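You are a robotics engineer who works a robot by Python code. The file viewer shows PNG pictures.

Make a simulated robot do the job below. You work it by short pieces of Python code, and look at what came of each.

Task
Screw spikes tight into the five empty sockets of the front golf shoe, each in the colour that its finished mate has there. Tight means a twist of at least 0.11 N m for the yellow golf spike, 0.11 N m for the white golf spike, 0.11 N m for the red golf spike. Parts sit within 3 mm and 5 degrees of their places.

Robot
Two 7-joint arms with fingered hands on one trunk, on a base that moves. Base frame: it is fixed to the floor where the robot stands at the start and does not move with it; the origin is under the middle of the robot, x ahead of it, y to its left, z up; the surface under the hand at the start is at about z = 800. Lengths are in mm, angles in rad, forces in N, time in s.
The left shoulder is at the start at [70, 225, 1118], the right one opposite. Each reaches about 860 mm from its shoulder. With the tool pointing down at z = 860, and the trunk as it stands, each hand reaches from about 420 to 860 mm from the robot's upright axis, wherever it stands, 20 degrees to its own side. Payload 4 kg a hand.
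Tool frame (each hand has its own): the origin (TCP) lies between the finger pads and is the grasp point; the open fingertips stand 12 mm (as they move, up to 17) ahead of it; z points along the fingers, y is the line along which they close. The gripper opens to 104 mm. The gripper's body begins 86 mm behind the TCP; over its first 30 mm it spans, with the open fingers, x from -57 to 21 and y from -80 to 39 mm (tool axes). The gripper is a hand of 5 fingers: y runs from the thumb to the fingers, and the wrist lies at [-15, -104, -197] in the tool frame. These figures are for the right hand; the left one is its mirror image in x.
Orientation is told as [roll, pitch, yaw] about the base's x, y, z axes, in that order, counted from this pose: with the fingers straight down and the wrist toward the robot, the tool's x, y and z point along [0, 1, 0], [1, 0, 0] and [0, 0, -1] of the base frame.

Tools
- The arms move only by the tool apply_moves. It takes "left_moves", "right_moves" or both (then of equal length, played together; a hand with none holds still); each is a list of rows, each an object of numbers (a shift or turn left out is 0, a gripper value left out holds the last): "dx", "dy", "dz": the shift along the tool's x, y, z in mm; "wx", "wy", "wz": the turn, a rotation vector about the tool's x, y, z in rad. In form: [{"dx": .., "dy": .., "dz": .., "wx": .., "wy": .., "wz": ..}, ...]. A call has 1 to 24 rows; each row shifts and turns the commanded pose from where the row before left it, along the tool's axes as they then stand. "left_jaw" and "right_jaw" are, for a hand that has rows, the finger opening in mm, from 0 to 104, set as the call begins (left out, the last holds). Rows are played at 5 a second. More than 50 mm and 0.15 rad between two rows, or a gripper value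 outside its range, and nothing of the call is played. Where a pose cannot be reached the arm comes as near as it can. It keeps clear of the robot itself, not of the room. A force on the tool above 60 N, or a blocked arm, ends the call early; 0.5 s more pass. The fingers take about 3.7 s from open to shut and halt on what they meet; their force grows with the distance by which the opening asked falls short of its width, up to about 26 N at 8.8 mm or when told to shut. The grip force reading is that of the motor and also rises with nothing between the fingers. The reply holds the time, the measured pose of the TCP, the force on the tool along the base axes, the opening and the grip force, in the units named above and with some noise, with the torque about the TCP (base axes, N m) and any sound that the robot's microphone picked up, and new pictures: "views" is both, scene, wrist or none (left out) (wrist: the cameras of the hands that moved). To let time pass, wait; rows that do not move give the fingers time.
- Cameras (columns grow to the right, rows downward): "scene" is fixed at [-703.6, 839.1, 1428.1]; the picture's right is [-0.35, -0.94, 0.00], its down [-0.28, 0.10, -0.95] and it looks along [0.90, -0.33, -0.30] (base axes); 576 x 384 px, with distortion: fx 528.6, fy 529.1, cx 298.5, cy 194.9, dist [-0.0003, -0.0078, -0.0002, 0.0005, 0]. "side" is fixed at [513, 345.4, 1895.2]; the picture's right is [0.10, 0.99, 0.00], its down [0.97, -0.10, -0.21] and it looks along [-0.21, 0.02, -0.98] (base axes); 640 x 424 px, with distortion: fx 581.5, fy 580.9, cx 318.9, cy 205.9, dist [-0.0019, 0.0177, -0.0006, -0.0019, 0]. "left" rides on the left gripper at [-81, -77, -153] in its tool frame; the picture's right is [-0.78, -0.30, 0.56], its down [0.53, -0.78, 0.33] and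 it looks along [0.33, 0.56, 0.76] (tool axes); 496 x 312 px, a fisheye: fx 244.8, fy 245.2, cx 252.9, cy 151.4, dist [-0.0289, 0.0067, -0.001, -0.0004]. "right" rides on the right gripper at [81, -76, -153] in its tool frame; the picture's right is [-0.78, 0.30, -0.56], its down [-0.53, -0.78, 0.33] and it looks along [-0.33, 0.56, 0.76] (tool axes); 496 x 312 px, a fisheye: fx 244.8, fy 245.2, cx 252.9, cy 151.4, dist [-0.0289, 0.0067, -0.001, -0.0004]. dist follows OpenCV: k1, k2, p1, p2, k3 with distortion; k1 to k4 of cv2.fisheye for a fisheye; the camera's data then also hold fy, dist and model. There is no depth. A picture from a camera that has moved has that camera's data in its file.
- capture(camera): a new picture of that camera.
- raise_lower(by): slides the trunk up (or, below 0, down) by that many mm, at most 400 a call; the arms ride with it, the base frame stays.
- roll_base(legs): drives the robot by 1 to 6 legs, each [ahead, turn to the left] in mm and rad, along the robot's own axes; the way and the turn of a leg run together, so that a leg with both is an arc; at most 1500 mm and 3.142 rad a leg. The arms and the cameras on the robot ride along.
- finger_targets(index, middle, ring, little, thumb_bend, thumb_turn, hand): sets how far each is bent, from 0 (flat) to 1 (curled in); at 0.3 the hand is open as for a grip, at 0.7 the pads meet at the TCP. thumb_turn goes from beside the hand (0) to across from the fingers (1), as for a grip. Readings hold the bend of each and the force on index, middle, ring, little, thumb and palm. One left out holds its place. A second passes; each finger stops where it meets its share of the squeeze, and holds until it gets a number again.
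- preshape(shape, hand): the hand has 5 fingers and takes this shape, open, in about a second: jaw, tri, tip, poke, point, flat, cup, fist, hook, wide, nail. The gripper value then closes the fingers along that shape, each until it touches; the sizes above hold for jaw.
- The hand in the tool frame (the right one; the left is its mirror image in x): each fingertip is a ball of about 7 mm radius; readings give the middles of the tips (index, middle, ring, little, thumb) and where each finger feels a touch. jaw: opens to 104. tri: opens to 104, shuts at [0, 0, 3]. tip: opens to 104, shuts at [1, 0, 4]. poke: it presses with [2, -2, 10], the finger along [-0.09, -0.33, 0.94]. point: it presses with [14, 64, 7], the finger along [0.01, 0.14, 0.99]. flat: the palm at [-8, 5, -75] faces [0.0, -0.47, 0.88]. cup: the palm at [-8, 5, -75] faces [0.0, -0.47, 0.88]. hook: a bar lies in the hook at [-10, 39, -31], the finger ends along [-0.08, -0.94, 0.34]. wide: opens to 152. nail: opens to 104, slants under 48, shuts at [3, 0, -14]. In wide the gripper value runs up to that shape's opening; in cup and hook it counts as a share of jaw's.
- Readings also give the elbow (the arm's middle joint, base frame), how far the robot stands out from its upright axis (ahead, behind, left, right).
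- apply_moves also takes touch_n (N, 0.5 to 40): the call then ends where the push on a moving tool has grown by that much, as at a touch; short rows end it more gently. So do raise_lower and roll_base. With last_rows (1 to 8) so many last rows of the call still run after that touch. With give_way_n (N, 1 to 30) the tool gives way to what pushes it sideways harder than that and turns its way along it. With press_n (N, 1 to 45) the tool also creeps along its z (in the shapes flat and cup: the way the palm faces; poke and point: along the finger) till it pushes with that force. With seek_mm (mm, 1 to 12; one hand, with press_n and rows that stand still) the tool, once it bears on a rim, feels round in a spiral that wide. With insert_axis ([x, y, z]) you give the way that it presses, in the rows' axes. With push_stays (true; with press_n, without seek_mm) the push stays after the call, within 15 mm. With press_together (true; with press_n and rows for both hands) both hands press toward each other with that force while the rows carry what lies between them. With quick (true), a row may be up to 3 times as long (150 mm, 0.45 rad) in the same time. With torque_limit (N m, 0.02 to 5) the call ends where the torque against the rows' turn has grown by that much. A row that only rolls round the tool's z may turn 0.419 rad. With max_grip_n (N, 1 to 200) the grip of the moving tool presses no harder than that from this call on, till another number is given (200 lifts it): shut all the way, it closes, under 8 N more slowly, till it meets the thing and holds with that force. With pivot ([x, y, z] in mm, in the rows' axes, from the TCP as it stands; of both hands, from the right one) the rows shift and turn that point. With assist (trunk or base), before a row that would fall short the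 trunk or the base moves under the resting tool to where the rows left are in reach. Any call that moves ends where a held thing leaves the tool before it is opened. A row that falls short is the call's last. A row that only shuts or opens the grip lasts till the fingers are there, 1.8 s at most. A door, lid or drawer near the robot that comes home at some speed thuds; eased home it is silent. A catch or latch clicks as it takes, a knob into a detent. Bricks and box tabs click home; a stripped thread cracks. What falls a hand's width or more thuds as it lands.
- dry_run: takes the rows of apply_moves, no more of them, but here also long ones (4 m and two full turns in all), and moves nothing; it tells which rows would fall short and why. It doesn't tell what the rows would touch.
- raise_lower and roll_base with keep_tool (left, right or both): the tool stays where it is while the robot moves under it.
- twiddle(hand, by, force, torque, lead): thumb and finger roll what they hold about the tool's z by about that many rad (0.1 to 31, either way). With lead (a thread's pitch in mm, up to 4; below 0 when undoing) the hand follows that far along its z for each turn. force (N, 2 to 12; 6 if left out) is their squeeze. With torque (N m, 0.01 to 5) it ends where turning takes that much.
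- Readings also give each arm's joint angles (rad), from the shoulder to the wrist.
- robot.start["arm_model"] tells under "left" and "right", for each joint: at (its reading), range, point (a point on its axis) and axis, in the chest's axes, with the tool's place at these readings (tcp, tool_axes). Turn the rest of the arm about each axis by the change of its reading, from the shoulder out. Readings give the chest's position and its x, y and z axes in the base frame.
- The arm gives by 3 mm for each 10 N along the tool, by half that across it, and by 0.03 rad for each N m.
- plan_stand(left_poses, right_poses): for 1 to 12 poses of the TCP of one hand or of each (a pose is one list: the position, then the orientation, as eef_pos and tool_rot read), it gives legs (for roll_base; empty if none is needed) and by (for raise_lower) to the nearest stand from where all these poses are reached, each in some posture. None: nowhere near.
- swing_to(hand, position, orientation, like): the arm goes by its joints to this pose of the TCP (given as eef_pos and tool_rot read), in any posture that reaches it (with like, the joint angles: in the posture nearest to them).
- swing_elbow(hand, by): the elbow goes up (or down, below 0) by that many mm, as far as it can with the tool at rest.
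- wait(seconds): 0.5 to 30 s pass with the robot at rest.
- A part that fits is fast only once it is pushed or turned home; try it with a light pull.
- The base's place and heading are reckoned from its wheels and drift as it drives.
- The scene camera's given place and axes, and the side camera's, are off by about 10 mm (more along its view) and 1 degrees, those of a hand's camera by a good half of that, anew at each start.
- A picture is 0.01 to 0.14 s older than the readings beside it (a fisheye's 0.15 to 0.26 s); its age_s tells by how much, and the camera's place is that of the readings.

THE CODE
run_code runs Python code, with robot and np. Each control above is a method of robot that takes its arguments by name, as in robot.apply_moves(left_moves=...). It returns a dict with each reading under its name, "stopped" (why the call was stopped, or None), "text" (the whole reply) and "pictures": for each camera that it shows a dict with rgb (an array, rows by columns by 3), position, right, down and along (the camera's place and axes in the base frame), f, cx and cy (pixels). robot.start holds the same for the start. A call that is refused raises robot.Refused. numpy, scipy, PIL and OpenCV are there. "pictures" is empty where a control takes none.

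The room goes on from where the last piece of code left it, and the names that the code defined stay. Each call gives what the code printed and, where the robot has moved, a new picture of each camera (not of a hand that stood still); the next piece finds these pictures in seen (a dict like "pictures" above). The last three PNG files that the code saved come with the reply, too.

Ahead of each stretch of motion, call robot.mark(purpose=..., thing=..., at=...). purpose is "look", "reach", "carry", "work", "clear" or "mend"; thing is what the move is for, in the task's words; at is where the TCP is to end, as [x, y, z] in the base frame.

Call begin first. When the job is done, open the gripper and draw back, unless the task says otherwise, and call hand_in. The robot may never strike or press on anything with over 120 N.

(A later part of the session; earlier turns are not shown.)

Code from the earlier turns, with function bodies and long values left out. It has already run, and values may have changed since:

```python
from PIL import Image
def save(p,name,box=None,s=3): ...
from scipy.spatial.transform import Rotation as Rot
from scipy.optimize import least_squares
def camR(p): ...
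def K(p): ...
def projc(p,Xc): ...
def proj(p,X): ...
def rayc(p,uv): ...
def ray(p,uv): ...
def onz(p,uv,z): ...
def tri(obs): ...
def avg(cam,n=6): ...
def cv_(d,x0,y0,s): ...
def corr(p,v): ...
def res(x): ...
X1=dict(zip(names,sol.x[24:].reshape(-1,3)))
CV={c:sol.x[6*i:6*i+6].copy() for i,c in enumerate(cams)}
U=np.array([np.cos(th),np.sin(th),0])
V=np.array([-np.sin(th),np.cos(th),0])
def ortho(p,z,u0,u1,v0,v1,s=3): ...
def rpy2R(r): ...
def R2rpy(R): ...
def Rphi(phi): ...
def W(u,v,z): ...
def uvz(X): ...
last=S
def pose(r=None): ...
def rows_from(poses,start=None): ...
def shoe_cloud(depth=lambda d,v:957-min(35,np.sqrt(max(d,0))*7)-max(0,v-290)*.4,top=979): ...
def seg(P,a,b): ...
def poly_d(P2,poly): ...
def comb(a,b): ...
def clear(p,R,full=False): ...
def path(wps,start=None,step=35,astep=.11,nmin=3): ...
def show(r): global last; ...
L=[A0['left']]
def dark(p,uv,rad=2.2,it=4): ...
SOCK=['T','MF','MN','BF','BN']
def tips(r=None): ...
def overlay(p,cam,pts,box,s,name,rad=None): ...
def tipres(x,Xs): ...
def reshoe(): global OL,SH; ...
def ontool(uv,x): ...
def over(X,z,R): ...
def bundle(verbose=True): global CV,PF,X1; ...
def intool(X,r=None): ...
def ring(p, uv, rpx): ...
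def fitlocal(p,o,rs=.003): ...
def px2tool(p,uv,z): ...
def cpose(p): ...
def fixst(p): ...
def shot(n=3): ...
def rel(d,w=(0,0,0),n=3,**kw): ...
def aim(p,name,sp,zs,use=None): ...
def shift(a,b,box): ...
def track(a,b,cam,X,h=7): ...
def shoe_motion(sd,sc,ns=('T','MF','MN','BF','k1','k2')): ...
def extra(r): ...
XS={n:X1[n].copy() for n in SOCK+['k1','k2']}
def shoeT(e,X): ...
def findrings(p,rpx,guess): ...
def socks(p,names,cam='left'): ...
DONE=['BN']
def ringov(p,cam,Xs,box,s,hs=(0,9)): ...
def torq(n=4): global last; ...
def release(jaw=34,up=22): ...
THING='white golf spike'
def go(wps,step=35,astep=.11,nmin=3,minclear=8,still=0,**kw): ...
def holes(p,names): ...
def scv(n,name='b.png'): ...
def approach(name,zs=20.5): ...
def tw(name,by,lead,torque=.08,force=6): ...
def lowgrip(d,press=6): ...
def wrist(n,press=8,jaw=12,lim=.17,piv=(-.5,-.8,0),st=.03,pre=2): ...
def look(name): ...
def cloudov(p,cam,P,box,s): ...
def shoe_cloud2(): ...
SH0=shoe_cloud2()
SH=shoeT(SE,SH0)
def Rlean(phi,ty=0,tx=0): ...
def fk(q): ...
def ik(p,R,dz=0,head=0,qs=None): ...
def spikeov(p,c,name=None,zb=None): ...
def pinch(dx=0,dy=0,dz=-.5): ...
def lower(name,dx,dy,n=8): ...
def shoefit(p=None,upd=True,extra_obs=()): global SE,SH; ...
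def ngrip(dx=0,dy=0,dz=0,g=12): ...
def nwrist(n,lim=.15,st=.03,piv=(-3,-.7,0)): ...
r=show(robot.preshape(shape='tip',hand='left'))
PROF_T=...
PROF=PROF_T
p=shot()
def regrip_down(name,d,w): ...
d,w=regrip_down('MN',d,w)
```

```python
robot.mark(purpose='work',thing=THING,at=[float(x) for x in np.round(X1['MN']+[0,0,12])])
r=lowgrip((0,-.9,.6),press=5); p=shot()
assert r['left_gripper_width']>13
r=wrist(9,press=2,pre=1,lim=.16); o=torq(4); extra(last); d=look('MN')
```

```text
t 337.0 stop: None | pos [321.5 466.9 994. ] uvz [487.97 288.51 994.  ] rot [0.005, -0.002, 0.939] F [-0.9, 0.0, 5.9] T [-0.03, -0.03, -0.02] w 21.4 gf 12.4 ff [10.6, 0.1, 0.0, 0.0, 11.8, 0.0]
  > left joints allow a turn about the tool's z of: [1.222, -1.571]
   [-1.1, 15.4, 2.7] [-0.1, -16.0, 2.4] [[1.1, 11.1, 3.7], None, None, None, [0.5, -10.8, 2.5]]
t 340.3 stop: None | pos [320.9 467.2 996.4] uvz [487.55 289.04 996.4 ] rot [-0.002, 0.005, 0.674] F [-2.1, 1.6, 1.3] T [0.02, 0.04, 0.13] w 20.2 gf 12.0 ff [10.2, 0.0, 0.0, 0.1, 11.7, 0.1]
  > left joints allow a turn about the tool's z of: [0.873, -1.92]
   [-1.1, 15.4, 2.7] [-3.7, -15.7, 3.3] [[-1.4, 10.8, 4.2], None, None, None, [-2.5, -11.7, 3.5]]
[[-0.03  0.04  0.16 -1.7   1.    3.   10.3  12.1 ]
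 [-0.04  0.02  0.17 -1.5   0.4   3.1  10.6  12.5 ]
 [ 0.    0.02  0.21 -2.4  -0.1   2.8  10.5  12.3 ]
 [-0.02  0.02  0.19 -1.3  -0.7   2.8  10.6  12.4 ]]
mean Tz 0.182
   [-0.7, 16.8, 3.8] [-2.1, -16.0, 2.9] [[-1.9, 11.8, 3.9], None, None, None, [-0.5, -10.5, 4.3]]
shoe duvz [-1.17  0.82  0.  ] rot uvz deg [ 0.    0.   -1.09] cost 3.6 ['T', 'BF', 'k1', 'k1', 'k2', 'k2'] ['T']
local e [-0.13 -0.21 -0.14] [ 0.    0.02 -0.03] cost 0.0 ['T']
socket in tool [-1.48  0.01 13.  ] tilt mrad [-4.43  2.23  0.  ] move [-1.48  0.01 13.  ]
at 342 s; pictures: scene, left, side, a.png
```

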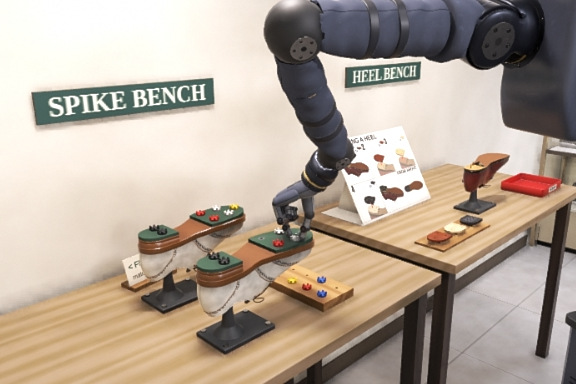

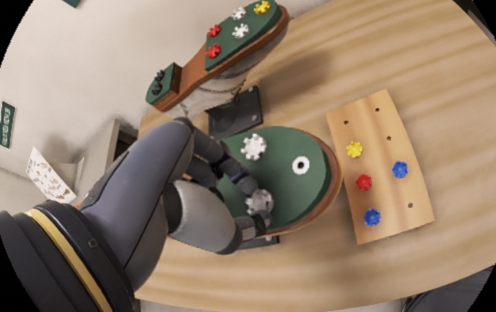

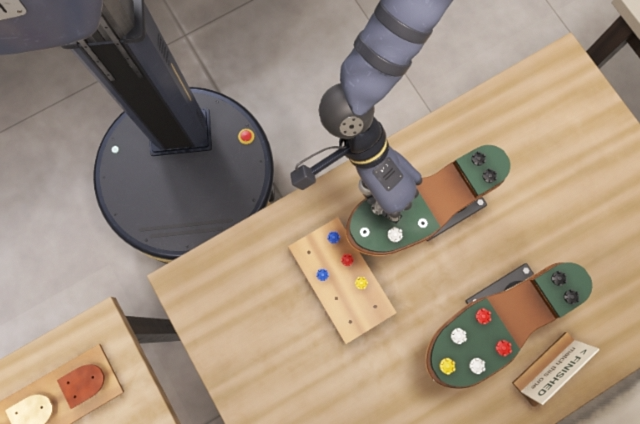

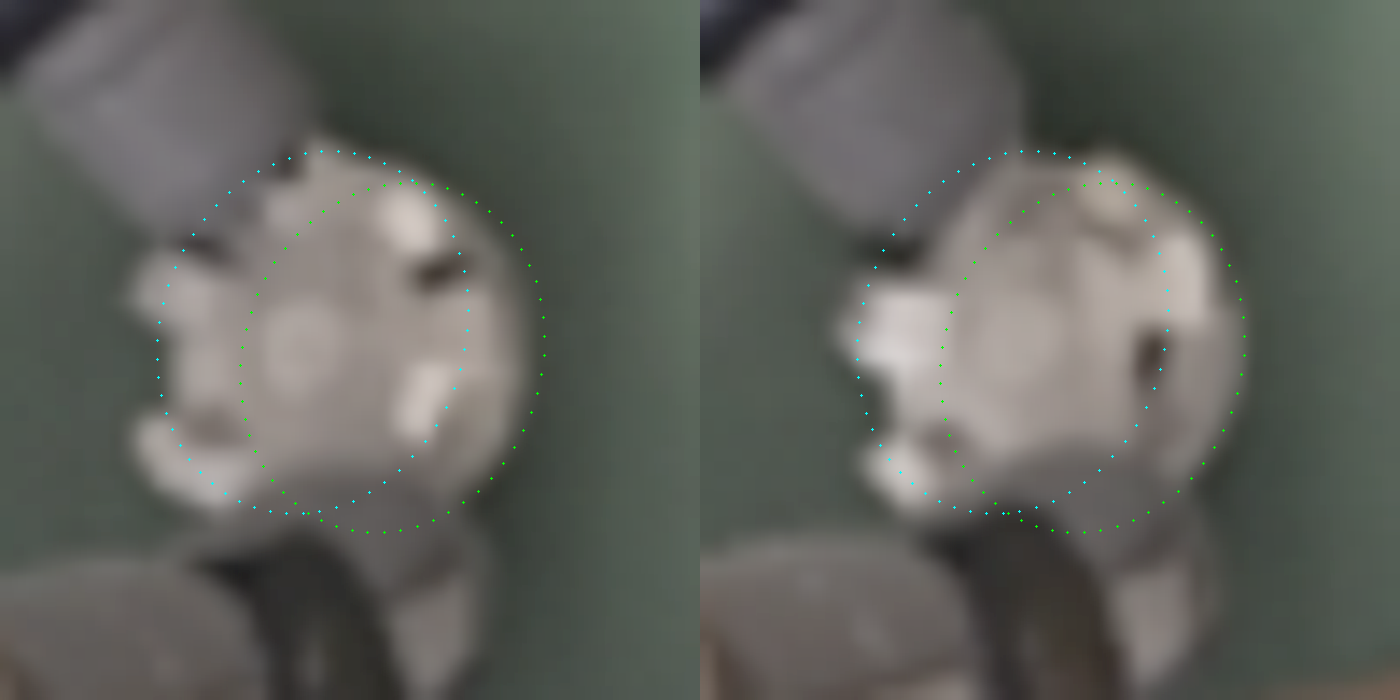

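```python
r=release()
THING='yellow golf spike'
p=shot(); shoefit(p)
m=uvz(SH0)[::3].copy(); m[:,0]=uvz(XS['T'])[0]+uvz(X1['mY'])[0]-m[:,0]; MATE=m[:,:1]*U+m[:,1:2]*V+m[:,2:]*[0,0,1]; MATE=np.r_[MATE,MATE[MATE[:,2]>982]+[0,0,10]]
_clear=clear
def clear2(p,R):
    global SH
    a=_clear(p,R); k=SH; SH=MATE; b=_clear(p,R); SH=k; return round(a),round(b)
t=uvz(X1['Y'])
for phi in (115,122,130):
    Rg=Rphi(phi)
    wps=[(W(535,240,1035),Rphi(55)),(W(605,178,1000),Rphi(100)),(W(608,180,900),Rg),(W(t[0]+14,t[1]-12,858),Rg),(W(t[0]+2,t[1]+1,845),Rg)]
    ps=path(wps,astep=.125); print(phi,[clear2(*q) for q in ps],[round(clear(np.r_[X1['Y'][:2],z],Rg)) for z in (834,842,846)]); dr=robot.dry_run(left_moves=rows_from(ps))['text'].split('\n')[0]; print(len(ps),dr)
```

```text
t 343.8 stop: None | pos [ 320.4  466.2 1016. ] uvz [ 486.68  288.34 1016.  ] rot [-0.001, 0.002, 0.673] F [0.0, 0.3, 0.7] T [0.04, 0.0, 0.0] w 34.9 gf 0.1 ff [0.1, 0.0, 0.0, 0.1, 0.0, 0.0]
  > left joints allow a turn about the tool's z of: [5.934, -1.745]
   [0.1, 24.4, 3.6] [0.9, -24.9, 3.0] None
shoe duvz [-0.94  0.73  0.01] rot uvz deg [ 0.    0.   -1.26] cost 3.6 ['T', 'BF', 'k1', 'k1', 'k2', 'k2'] ['T']
115 [(26, 171), (32, 165), (36, 159), (39, 152), (41, 146), (42, 139), (42, 133), (40, 125), (36, 115), (31, 106), (26, 100), (28, 97), (31, 96), (29, 96), (25, 98), (33, 90), (19, 68), (11, 55), (9, 51)] [17, 11, 8]
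19 every row is in reach
122 [(26, 171), (32, 165), (36, 158), (39, 152), (41, 145), (42, 139), (42, 132), (40, 124), (36, 114), (30, 105), (25, 99), (28, 97), (31, 96), (31, 98), (30, 101), (39, 79), (24, 56), (15, 42), (12, 38)] [20, 14, 11]
19 every row is in reach
130 [(26, 171), (32, 165), (36, 158), (39, 152), (41, 145), (42, 139), (42, 132), (39, 123), (35, 113), (29, 105), (25, 99), (28, 96), (32, 96), (34, 98), (34, 102), (36, 99), (43, 69), (28, 43), (17, 29), (14, 24)] [21, 16, 13]
20 every row is in reach
at 344 s; pictures: scene, left, side
```

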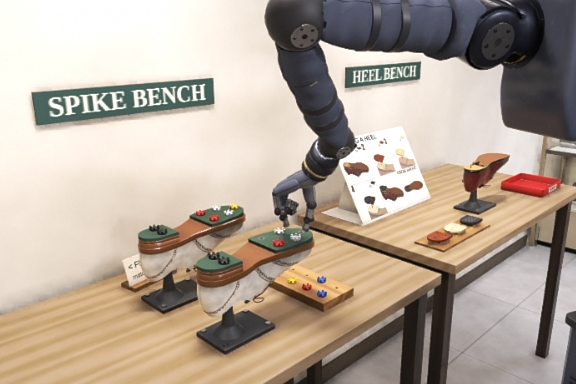

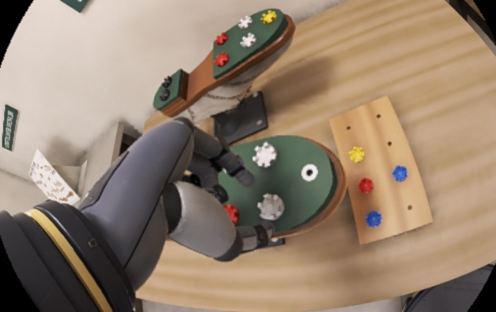

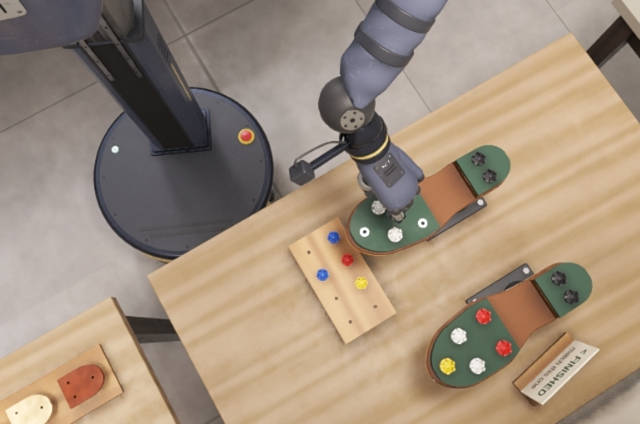

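```python
robot.mark(purpose='reach',thing=THING,at=[428,436,834])
Rg=Rphi(123)
r=go([(W(535,240,1035),Rphi(55)),(W(607,176,1000),Rphi(102)),(W(610,178,905),Rg),(W(t[0]+14,t[1]-12,858),Rg)],astep=.12,still=2,views='both'); print(r['left_joint angles'],r['left_elbow'],r['chest position'])
X1['H4']=np.r_[X1['W2'][:2],X1['H'][2]]
p=shot(); overlay(p,'left',[X1[n] for n in ['B1','B2','R1','Y','H','H2','H3']],(0,0,496,312),3,'a.png'); print(clear2(*pose()))
```

```text
rows 19 clear 17.9
t 348.2 stop: None | pos [445.4 432.8 858.1] uvz [586.06 205.49 858.1 ] rot [-0.003, -0.007, 2.574] F [-0.2, 0.0, 0.1] T [-0.01, 0.02, 0.03] w 35.0 gf 0.0 ff [0.1, 0.0, 0.1, 0.0, 0.1, 0.1]
[0.646, 0.572, -0.918, 0.846, 0.714, -1.735, 2.77] [253.5, 390.0, 1196.7] [0.0, 0.1, 1419.9]
(17, 45)
at 348 s; pictures: scene, left, side, a.png
```

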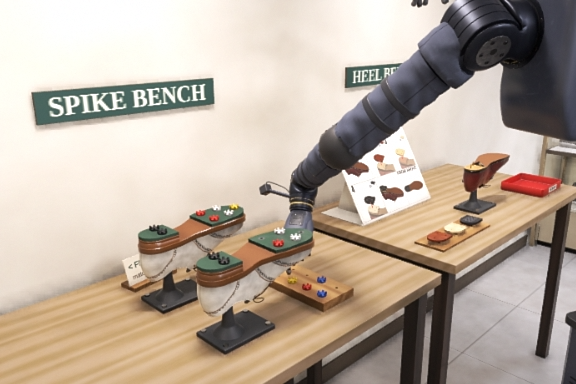

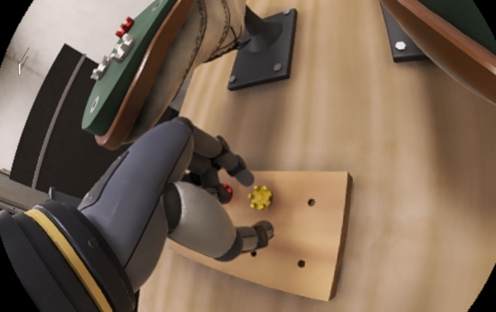

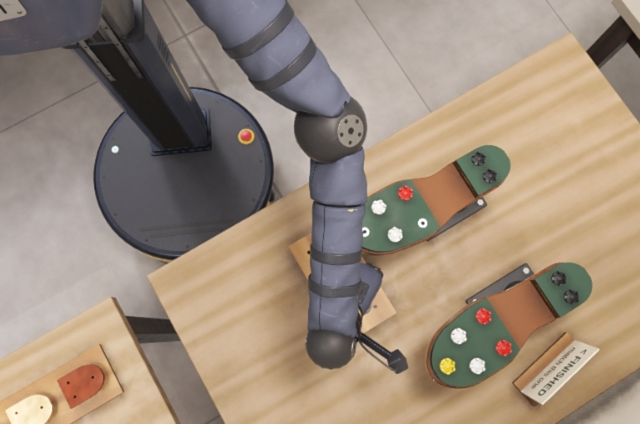

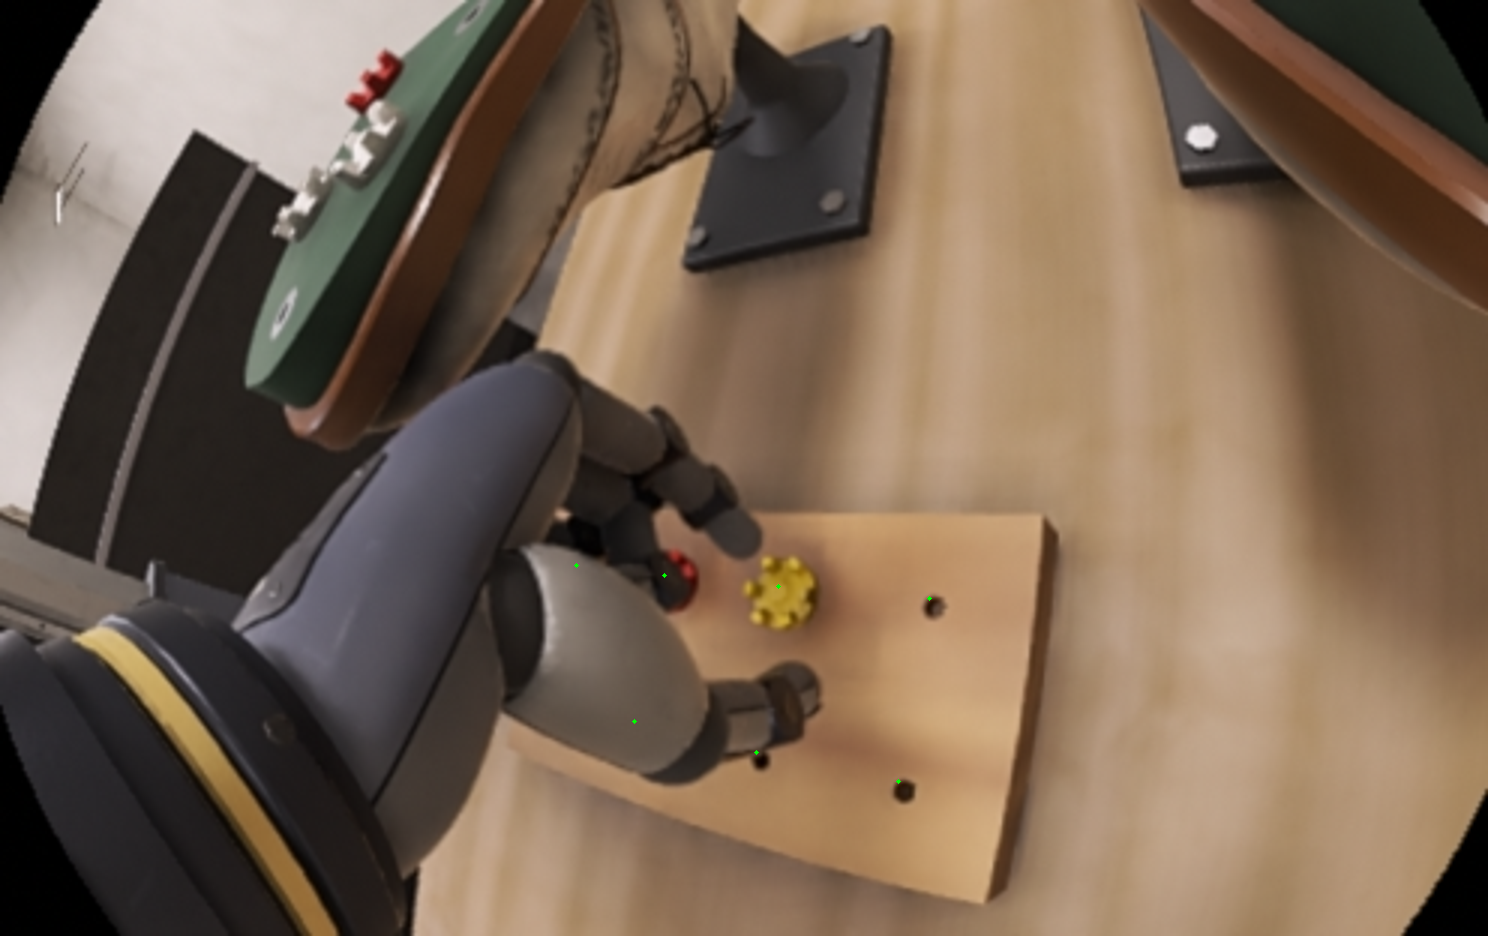

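```python
p=L[-1]; o=holes(p,['H','H3']); o.update(cv_(dict(Y=(782,593)),0,0,3)); f=fitlocal(p,o,.003); c=f(X1['Y']); print(c,intool(X1['Y']))
d=c*.7+intool(X1['Y'])*.3-[-.5,-.7,0]
p0,Rc=pose(); w=Rot.from_matrix(Rc.T@Rg).as_rotvec()
r=show(robot.apply_moves(left_moves=[dict(dx=d[0]*.4,dy=d[1]*.4,dz=5,wx=w[0],wy=w[1]),dict(dx=d[0]*.4,dy=d[1]*.4,dz=5),dict(dx=d[0]*.2,dy=d[1]*.2,dz=4),dict(dz=3),{},{},{}],touch_n=4,left_jaw=32)); extra(r)
p=shot(); o=holes(p,['H','H3']); f=fitlocal(p,o,.003); c=f(X1['Y']); print(c,intool(X1['Y'])); spikeov(p,c,'a.png',zb=c[2]+5.05);
```

```text
local e [ 3.26 -1.33  0.09] [ 0.53 -0.13  1.82] cost 7.0 ['H', 'H3', 'Y']
[ 7.07 13.88 30.47] [ 6.45 16.2  31.19]
t 350.1 stop: None | pos [428.6 433.7 842.1] uvz [571.2  213.37 842.1 ] rot [0.006, 0.004, 2.577] F [0.6, 0.3, 0.5] T [-0.01, -0.01, -0.02] w 33.3 gf 0.0 ff [0.1, 0.1, 0.0, 0.0, 0.0, 0.1]
  > left joints allow a turn about the tool's z of: [4.712, -0.524]
   [0.0, 23.3, 3.4] [0.7, -23.2, 2.4] None
local e [ 2.65 -1.96  1.41] [ 0.43 -0.49  1.89] cost 8.0 ['H', 'H3']
[ 0.01  0.19 13.49] [-2.02  1.83 15.07]
at 350 s; pictures: scene, left, side, a.png
```

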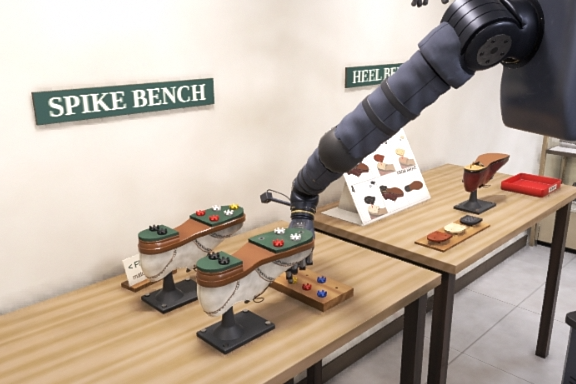

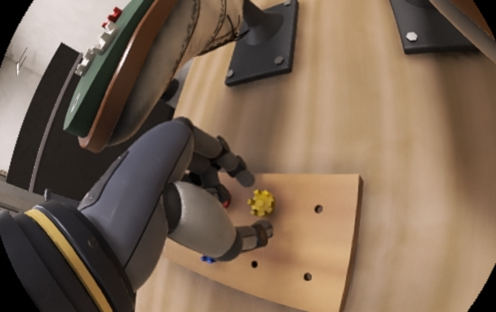

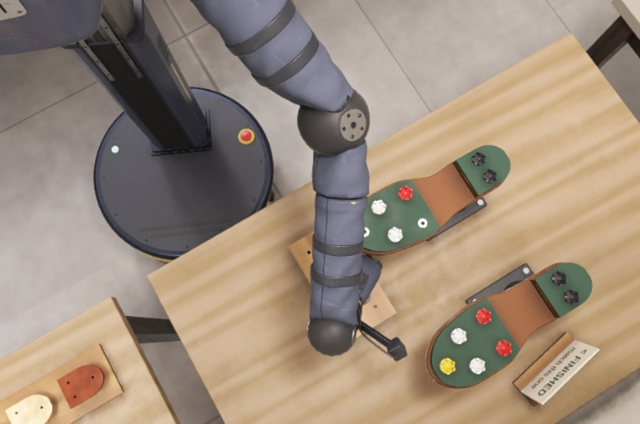

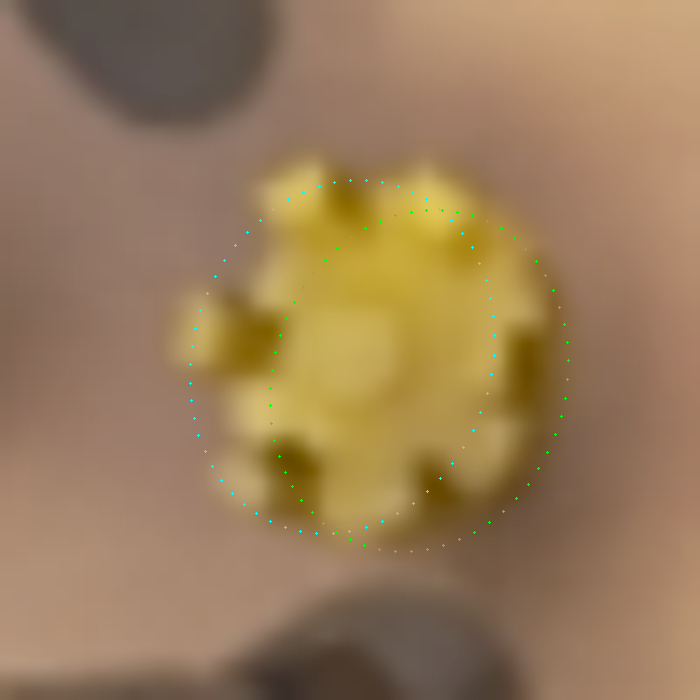

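```python
r=show(robot.apply_moves(left_moves=[dict(dx=.3,dy=.8,dz=2.5),dict(dz=1.5)]+[dict(dz=.7)]*8,touch_n=1.6)); extra(r)
p=shot(); o=holes(p,['H','H3','H2']); f=fitlocal(p,o,.003); c=f(X1['Y']); print(c,intool(X1['Y']))
assert abs(c[0]+.4)<1.8 and abs(c[1])<2.5 and c[2]<8
r=pinch(float(np.clip(c[0]+.4,-1,1))*.6,float(np.clip(c[1]+.6,-1,1))*.6,-.6); pg=shot(); sp=(-.5,-.5); ZB=12.1
Image.fromarray(np.hstack([spikeov(L[-2],c,zb=c[2]+5.05),spikeov(L[-1],sp)])).save('a.png')
```

```text
t 352.4 stop: stopped in row 9 (left hand): the force on the tool changed by as much as was asked; the commanded pose now lies on the row's line, as far along as the tool got | pos [427.6 434.9 833.6] uvz [570.79 214.88 833.6 ] rot [0.006, 0.003, 2.576] F [0.2, 0.3, 1.0] T [0.02, 0.01, -0.02] w 33.8 gf 0.0 ff [1.0, 0.0, 0.0, 0.1, 0.0, 0.0]
  > left joints allow a turn about the tool's z of: [4.538, -0.698]
  > stopped in row 9 (left hand): the force on the tool changed by as much as was asked; the commanded pose now lies on the row's line, as far along as the tool got
   [0.0, 23.3, 3.4] [0.7, -23.2, 2.4] [[-3.4, 23.9, 11.9], None, None, None, None]
local e [ 1.93 -2.08  0.54] [ 0.91 -0.17  1.27] cost 6.9 ['H', 'H3', 'H2']
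[-1.56 -0.66  5.69] [-1.49  0.3   6.58]
t 354.6 stop: None | pos [428.4 433.5 834.7] uvz [570.93 213.27 834.7 ] rot [0.006, 0.003, 2.576] F [-0.3, -0.2, 0.5] T [0.01, 0.03, 0.01] w 18.6 gf 3.4 ff [3.8, 0.1, 0.1, 0.0, 3.2, 0.0]
  > left joints allow a turn about the tool's z of: [4.538, -0.698]
   [-1.2, 15.0, 4.3] [0.5, -18.8, 2.3] [[-1.6, 10.9, 4.2], None, None, None, [-1.7, -12.5, 4.1]]
at 355 s; pictures: scene, left, side, a.png
```

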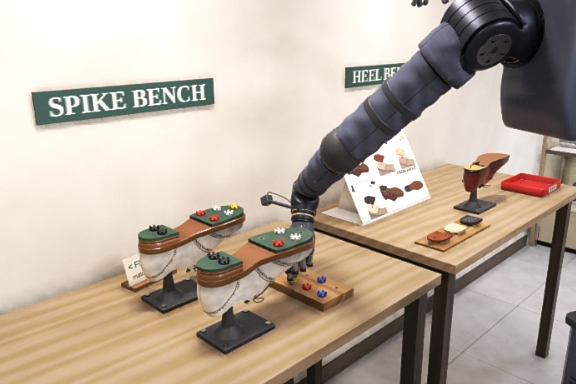

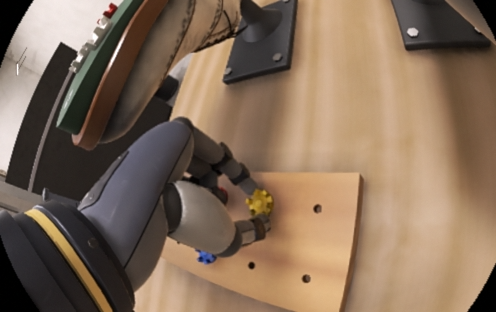

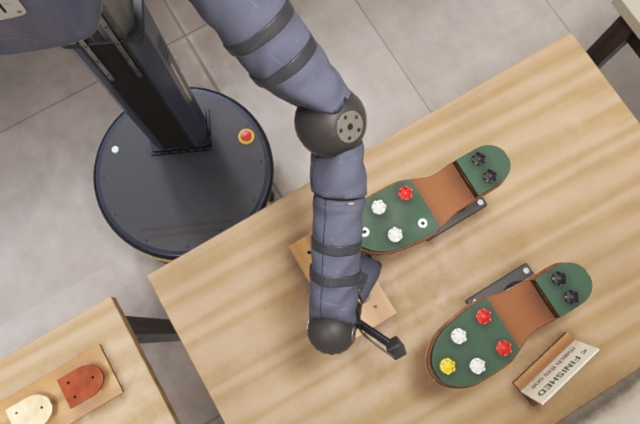

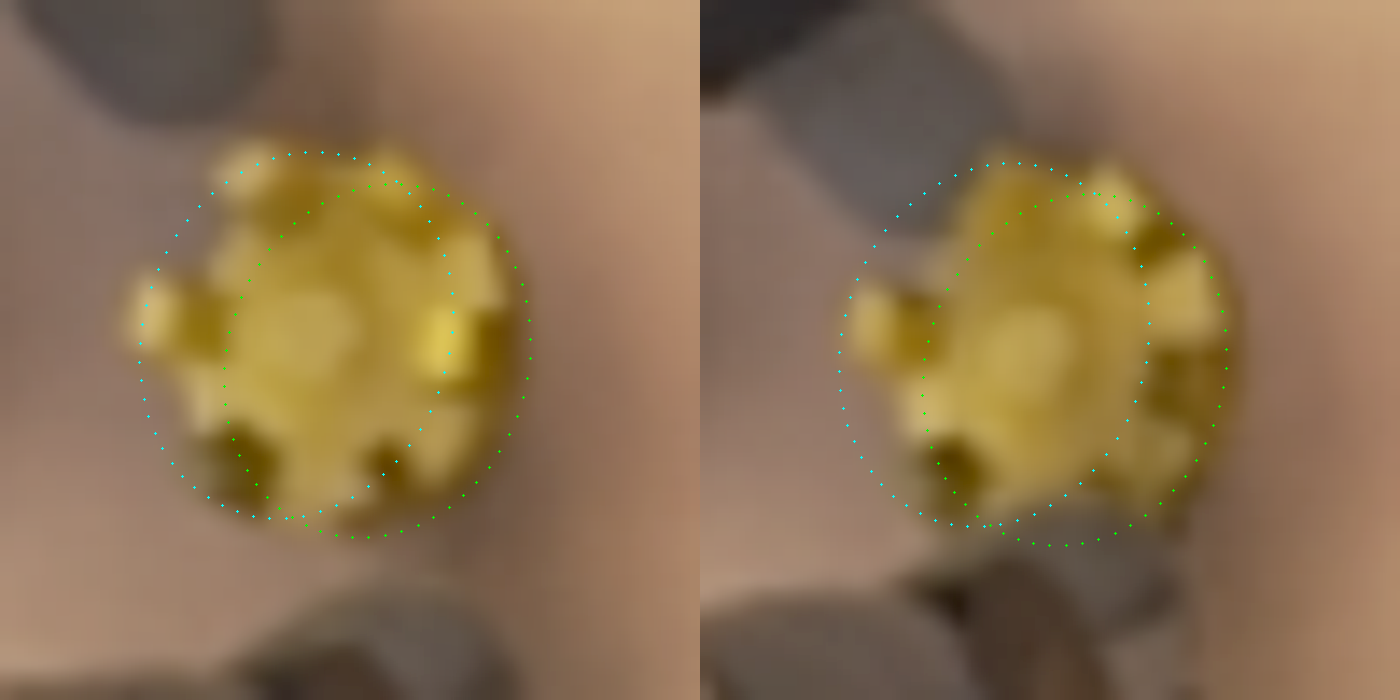

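```python
robot.mark(purpose='carry',thing=THING,at=[float(x) for x in np.round(X1['T']+[0,0,15])])
p0,Rc=pose()
r=go([(p0+[0,0,11],Rc)],step=6); extra(r)
assert r['stopped'] is None and r['left_gripper_width']>15.5
Rs=Rphi(82); sp=(-1.2,-.6)
wps=[(W(590,198,862),Rg),(W(606,176,910),Rphi(120)),(W(598,174,995),Rphi(108)),(W(555,208,1030),Rphi(94)),(np.r_[X1['T'][:2],1022]-Rs@[sp[0],sp[1],0],Rs)]
dr=robot.dry_run(left_moves=rows_from(path(wps,step=30)))['text'].split('\n')[0]; print(dr); assert 'every row' in dr
r=go(wps,step=30,still=3,views='both'); extra(r); print(r['left_joint angles'])
p=shot(); overlay(p,'left',[X1[n] for n in SOCK+['H','H2','H3']],(150,80,450,312),4,'c.png')
Image.fromarray(np.hstack([spikeov(pg,sp),spikeov(p,sp)])).save('a.png'); scv('T')
```

```text
rows 4 clear 12.5
t 355.6 stop: None | pos [428.4 435.1 845.3] uvz [571.6  214.73 845.3 ] rot [0.006, 0.003, 2.576] F [-0.2, -0.7, -0.6] T [0.05, 0.0, 0.02] w 18.6 gf 3.9 ff [3.1, 0.0, 0.1, 0.1, 2.9, 0.0]
  > left joints allow a turn about the tool's z of: [4.887, -0.524]
   [-1.2, 15.0, 4.3] [0.5, -18.8, 2.3] [[-1.5, 10.5, 3.3], None, None, None, [-2.0, -12.5, 3.3]]
every row is in reach
rows 12 clear 16.9
t 358.6 stop: None | pos [ 357.3  439.1 1022.3] uvz [ 508.77  248.24 1022.3 ] rot [0.001, 0.0, 1.868] F [-0.1, -0.2, 0.3] T [-0.01, 0.0, -0.02] w 17.6 gf 3.7 ff [2.8, 0.1, 0.0, 0.0, 2.6, 0.1]
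  > left joints allow a turn about the tool's z of: [2.094, -0.524]
   [0.0, 15.0, 3.8] [-0.7, -18.6, 3.4] [[-0.8, 10.1, 5.2], None, None, None, [-2.8, -13.3, 3.7]]
[0.623, 1.223, -1.143, 2.002, 0.792, -1.847, 2.656]
at 359 s; pictures: scene, left, side, c.png, a.png, b.png
```

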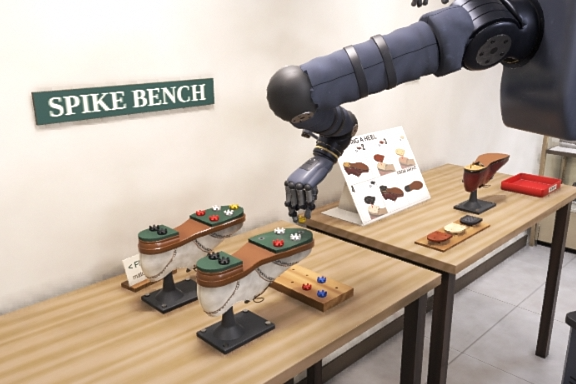

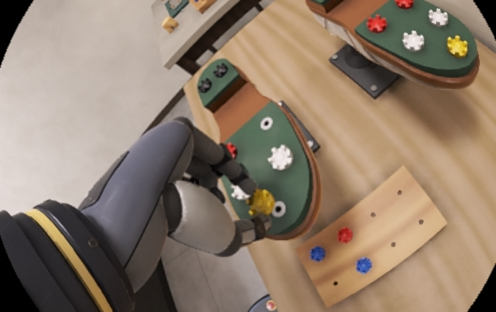

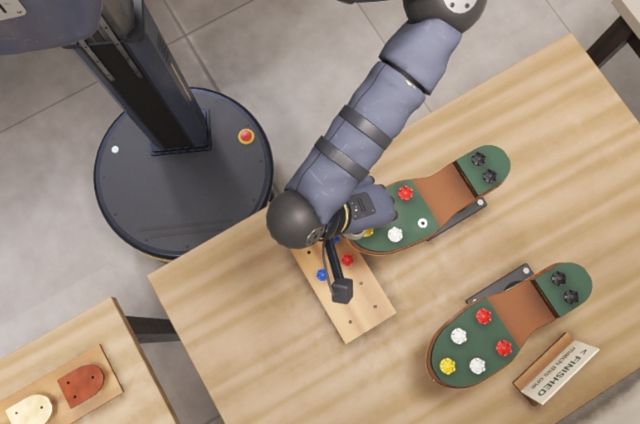

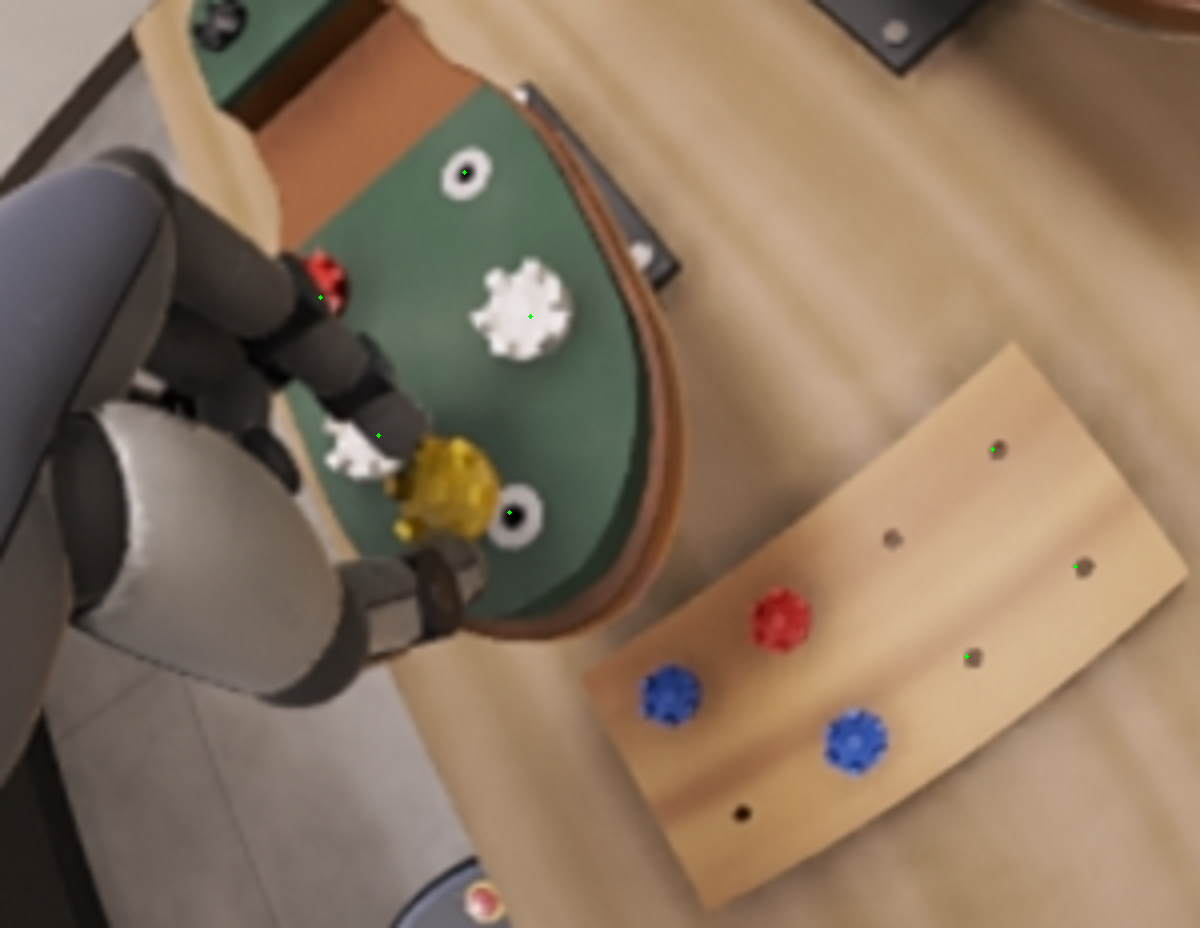

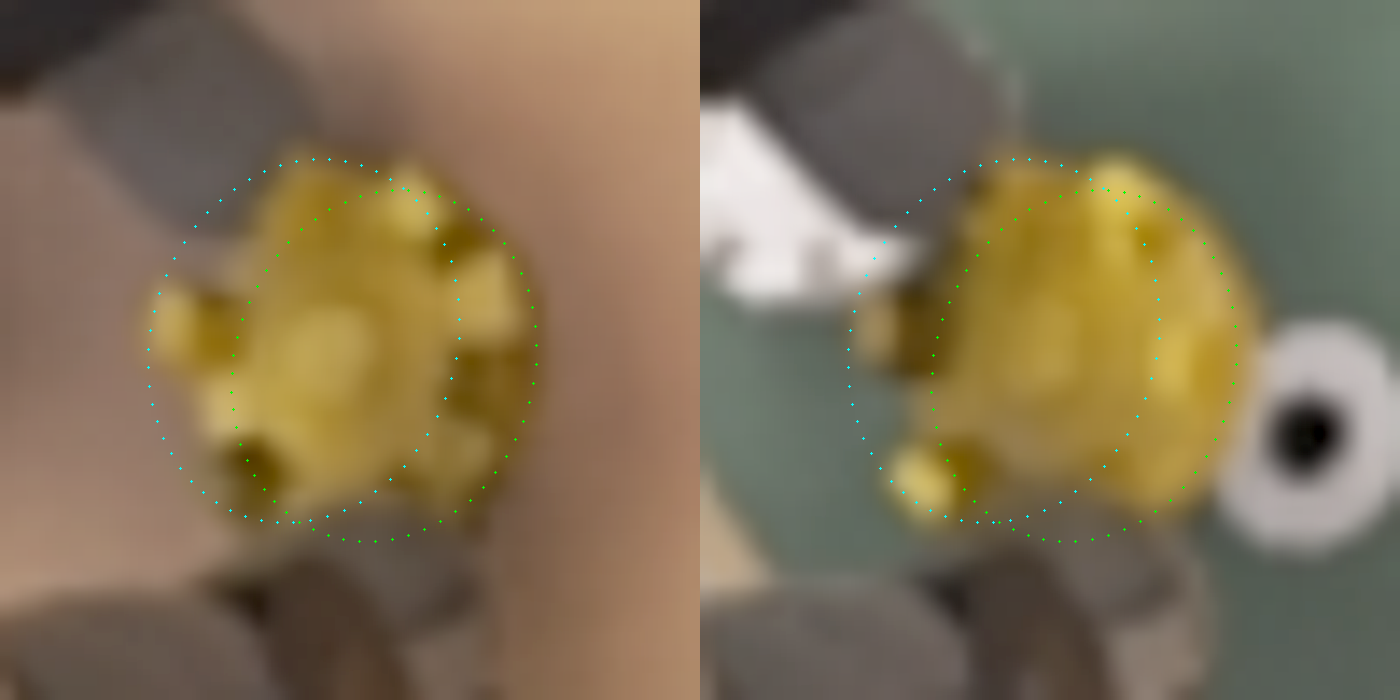

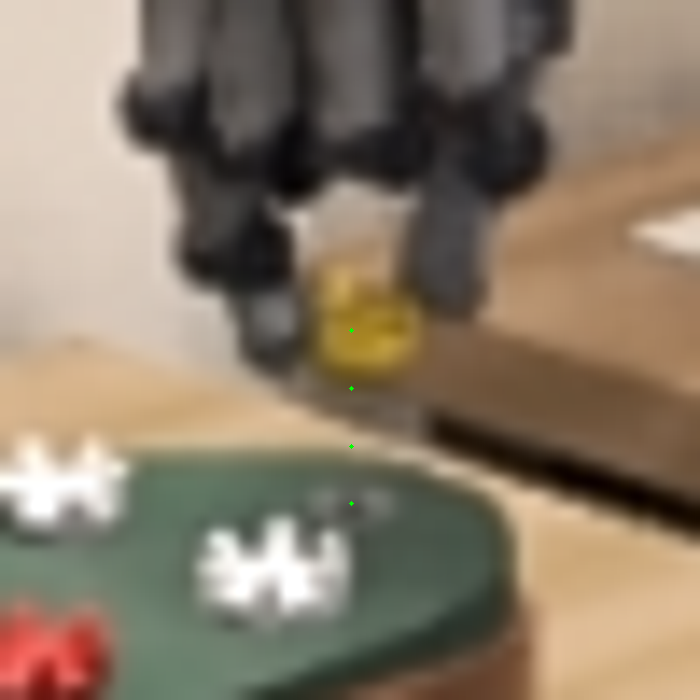

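```python
def blob(p,X,kind='white'):
    q=corr(p,CV['left']); uv=proj(q,X)[0]; rad=16*p['f']/np.linalg.norm(X-q['position']); im=p['rgb'].astype(float)
    g=im[...,0] if kind!='red' else im[...,0]-im[...,1]
    yy,xx=np.mgrid[:g.shape[0],:g.shape[1]]
    for _ in range(4):
        m=np.hypot(xx-uv[0],yy-uv[1])<rad; lo,hi=np.percentile(g[m],[20,80]); w=np.clip((g-lo-.3*(hi-lo))/(.3*(hi-lo)),0,1)*m
        uv=np.array([(w*xx).sum(),(w*yy).sum()])/w.sum()
    return uv
LM={}
def setlm(p,o,lms):
    f=fitlocal(p,o,.003); t0,Rt=pose(p['st'])
    for n,kind in lms.items():
        X=X1[n]+[0,0,4.5]; uv=blob(p,X,kind); c=f(X); c2=px2tool(p,uv,c[2]); X1['b'+n]=X+Rt@(c2-c); LM['b'+n]=kind; print(n,uv,c2-c)
    return f
def aim(p,name,sp,zs,use=None):
    o=socks(p,use or [n for n in SOCK if n!=name and n not in DONE])
    for n,kind in LM.items(): o[n]=blob(p,X1[n],kind)
    f=fitlocal(p,o,.002)
    s=f(X1[name]); dn=(s-f(X1[name]+[0,0,100]))/100; w=np.cross([0,0,1],dn)
    d=s-Rot.from_rotvec(w).apply([sp[0],sp[1],zs]); print('socket in tool',s,'tilt mrad',w*1000,'move',d); return d,w
def fitlocal(p,o,rs=.003):
    q=corr(p,CV['left']); t0,Rt=pose(p['st']); P=np.array([X1[n] for n in o])
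    f=lambda e,P:Rot.from_rotvec(e[3:]).apply(P-t0)+t0+e[:3]
    w=np.array([1/.15 if n in SOCK or n[0] in 'Hb' else 1/.4 for n in o])[:,None]
    s=least_squares(lambda e:np.r_[((proj(q,f(e,P))-np.array(list(o.values())))*w).ravel(),e[:3]/[2,2,.7],e[3:]/rs],np.zeros(6),x_scale='jac')
    print('local e',s.x[:3],s.x[3:]*1000,'cost',round(s.cost,1),list(o))
    return lambda X:(f(s.x,X)-t0)@Rt
p=L[-1]; o=socks(p,['BF']); o['T']=dark(p,(277.9,208.6),5); print(o)
f=setlm(p,o,{'MF':'white'}); print('direct',f(X1['T']))
sp=(-1.6,-.6)
d,w=approach('T',21.5); spikeov(L[-1],sp,'a.png',zb=12.8); scv('T')
```

```text
{'BF': array([266.03, 123.04]), 'T': array([277.83, 208.74])}
local e [ 1.11 -1.55  0.47] [2.29 0.   1.59] cost 1.5 ['BF', 'T']
MF [280.04 157.18] [ 0.23  1.02 -0.  ]
direct [-1.94 -1.52 39.29]
local e [ 0.81 -1.23  0.24] [0.73 0.19 0.3 ] cost 1.0 ['BF', 'bMF']
socket in tool [-1.72 -1.19 39.52] tilt mrad [-0.86  0.04  0.  ] move [-0.13 -0.61 18.02]
t 359.9 stop: None | pos [ 358.3  438.2 1003.6] uvz [ 509.3  247.  1003.6] rot [0.001, 0.0, 1.87] F [-0.2, -0.5, -0.5] T [0.04, -0.02, -0.01] w 17.5 gf 3.4 ff [3.0, 0.0, 0.0, 0.0, 2.7, 0.1]
local e [ 0.46 -0.81  0.2 ] [ 0.23 -0.06 -0.88] cost 0.8 ['BF', 'bMF']
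socket in tool [-1.54  0.2  21.78] tilt mrad [-1.12  1.59  0.  ] move [0.03 0.78 0.27]
at 360 s; pictures: scene, left, side, a.png, b.png
```

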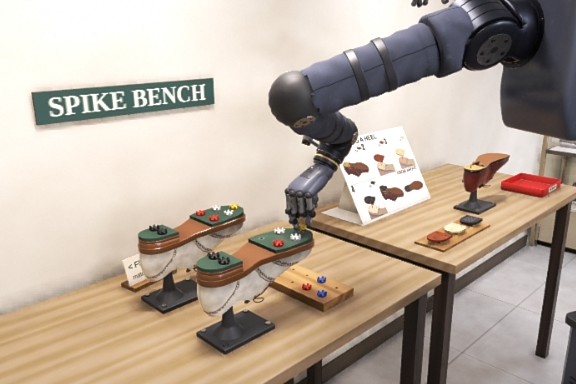

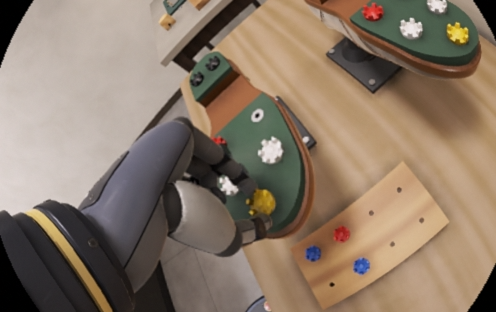

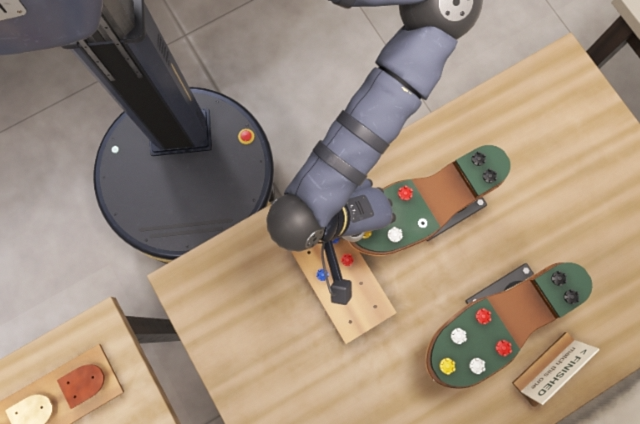

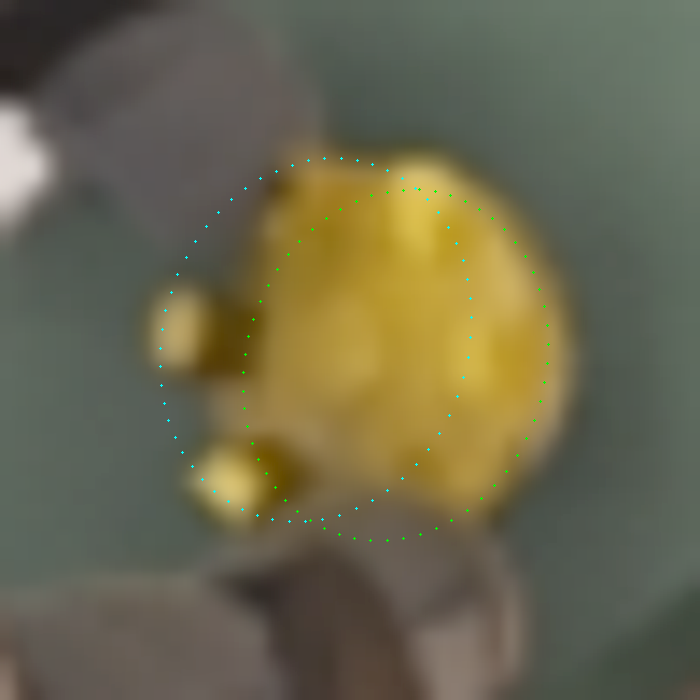

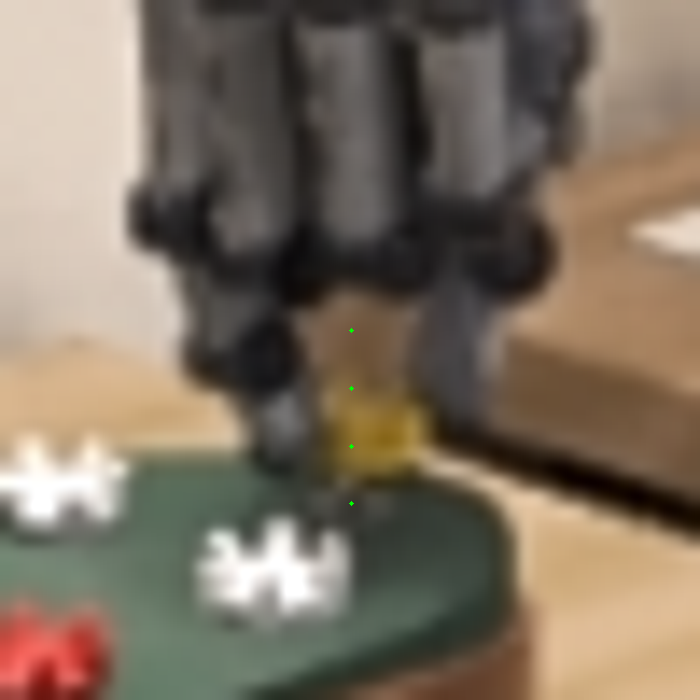

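```python
d,w=lower('T',-.2,1.0,10); Image.fromarray(np.hstack([spikeov(L[-2],sp),spikeov(L[-1],sp)])).save('a.png'); scv('T')
```

```text
t 362.6 stop: stopped in row 11 (left hand): the force on the tool changed by as much as was asked; the commanded pose now lies on the row's line, as far along as the tool got | pos [357.2 439.1 998.8] uvz [508.68 248.28 998.8 ] rot [0.001, 0.0, 1.87] F [0.6, 0.1, 0.2] T [-0.05, -0.03, 0.03] w 17.5 gf 4.1 ff [2.9, 0.1, 0.0, 0.0, 3.2, 0.0]
  > left joints allow a turn about the tool's z of: [2.094, -0.524]
  > stopped in row 11 (left hand): the force on the tool changed by as much as was asked; the commanded pose now lies on the row's line, as far along as the tool got
   [0.0, 15.0, 3.8] [0.6, -18.0, 3.0] [[-0.6, 9.9, 4.2], None, None, None, [-1.7, -13.3, 4.4]]
local e [ 1.28 -0.98 -0.26] [-0.43 -0.13 -0.52] cost 0.6 ['BF', 'bMF']
socket in tool [-1.97 -1.63 14.75] tilt mrad [-1.22  0.74  0.  ] move [-0.38 -1.04  2.65]
at 363 s; pictures: scene, left, side, a.png, b.png
```

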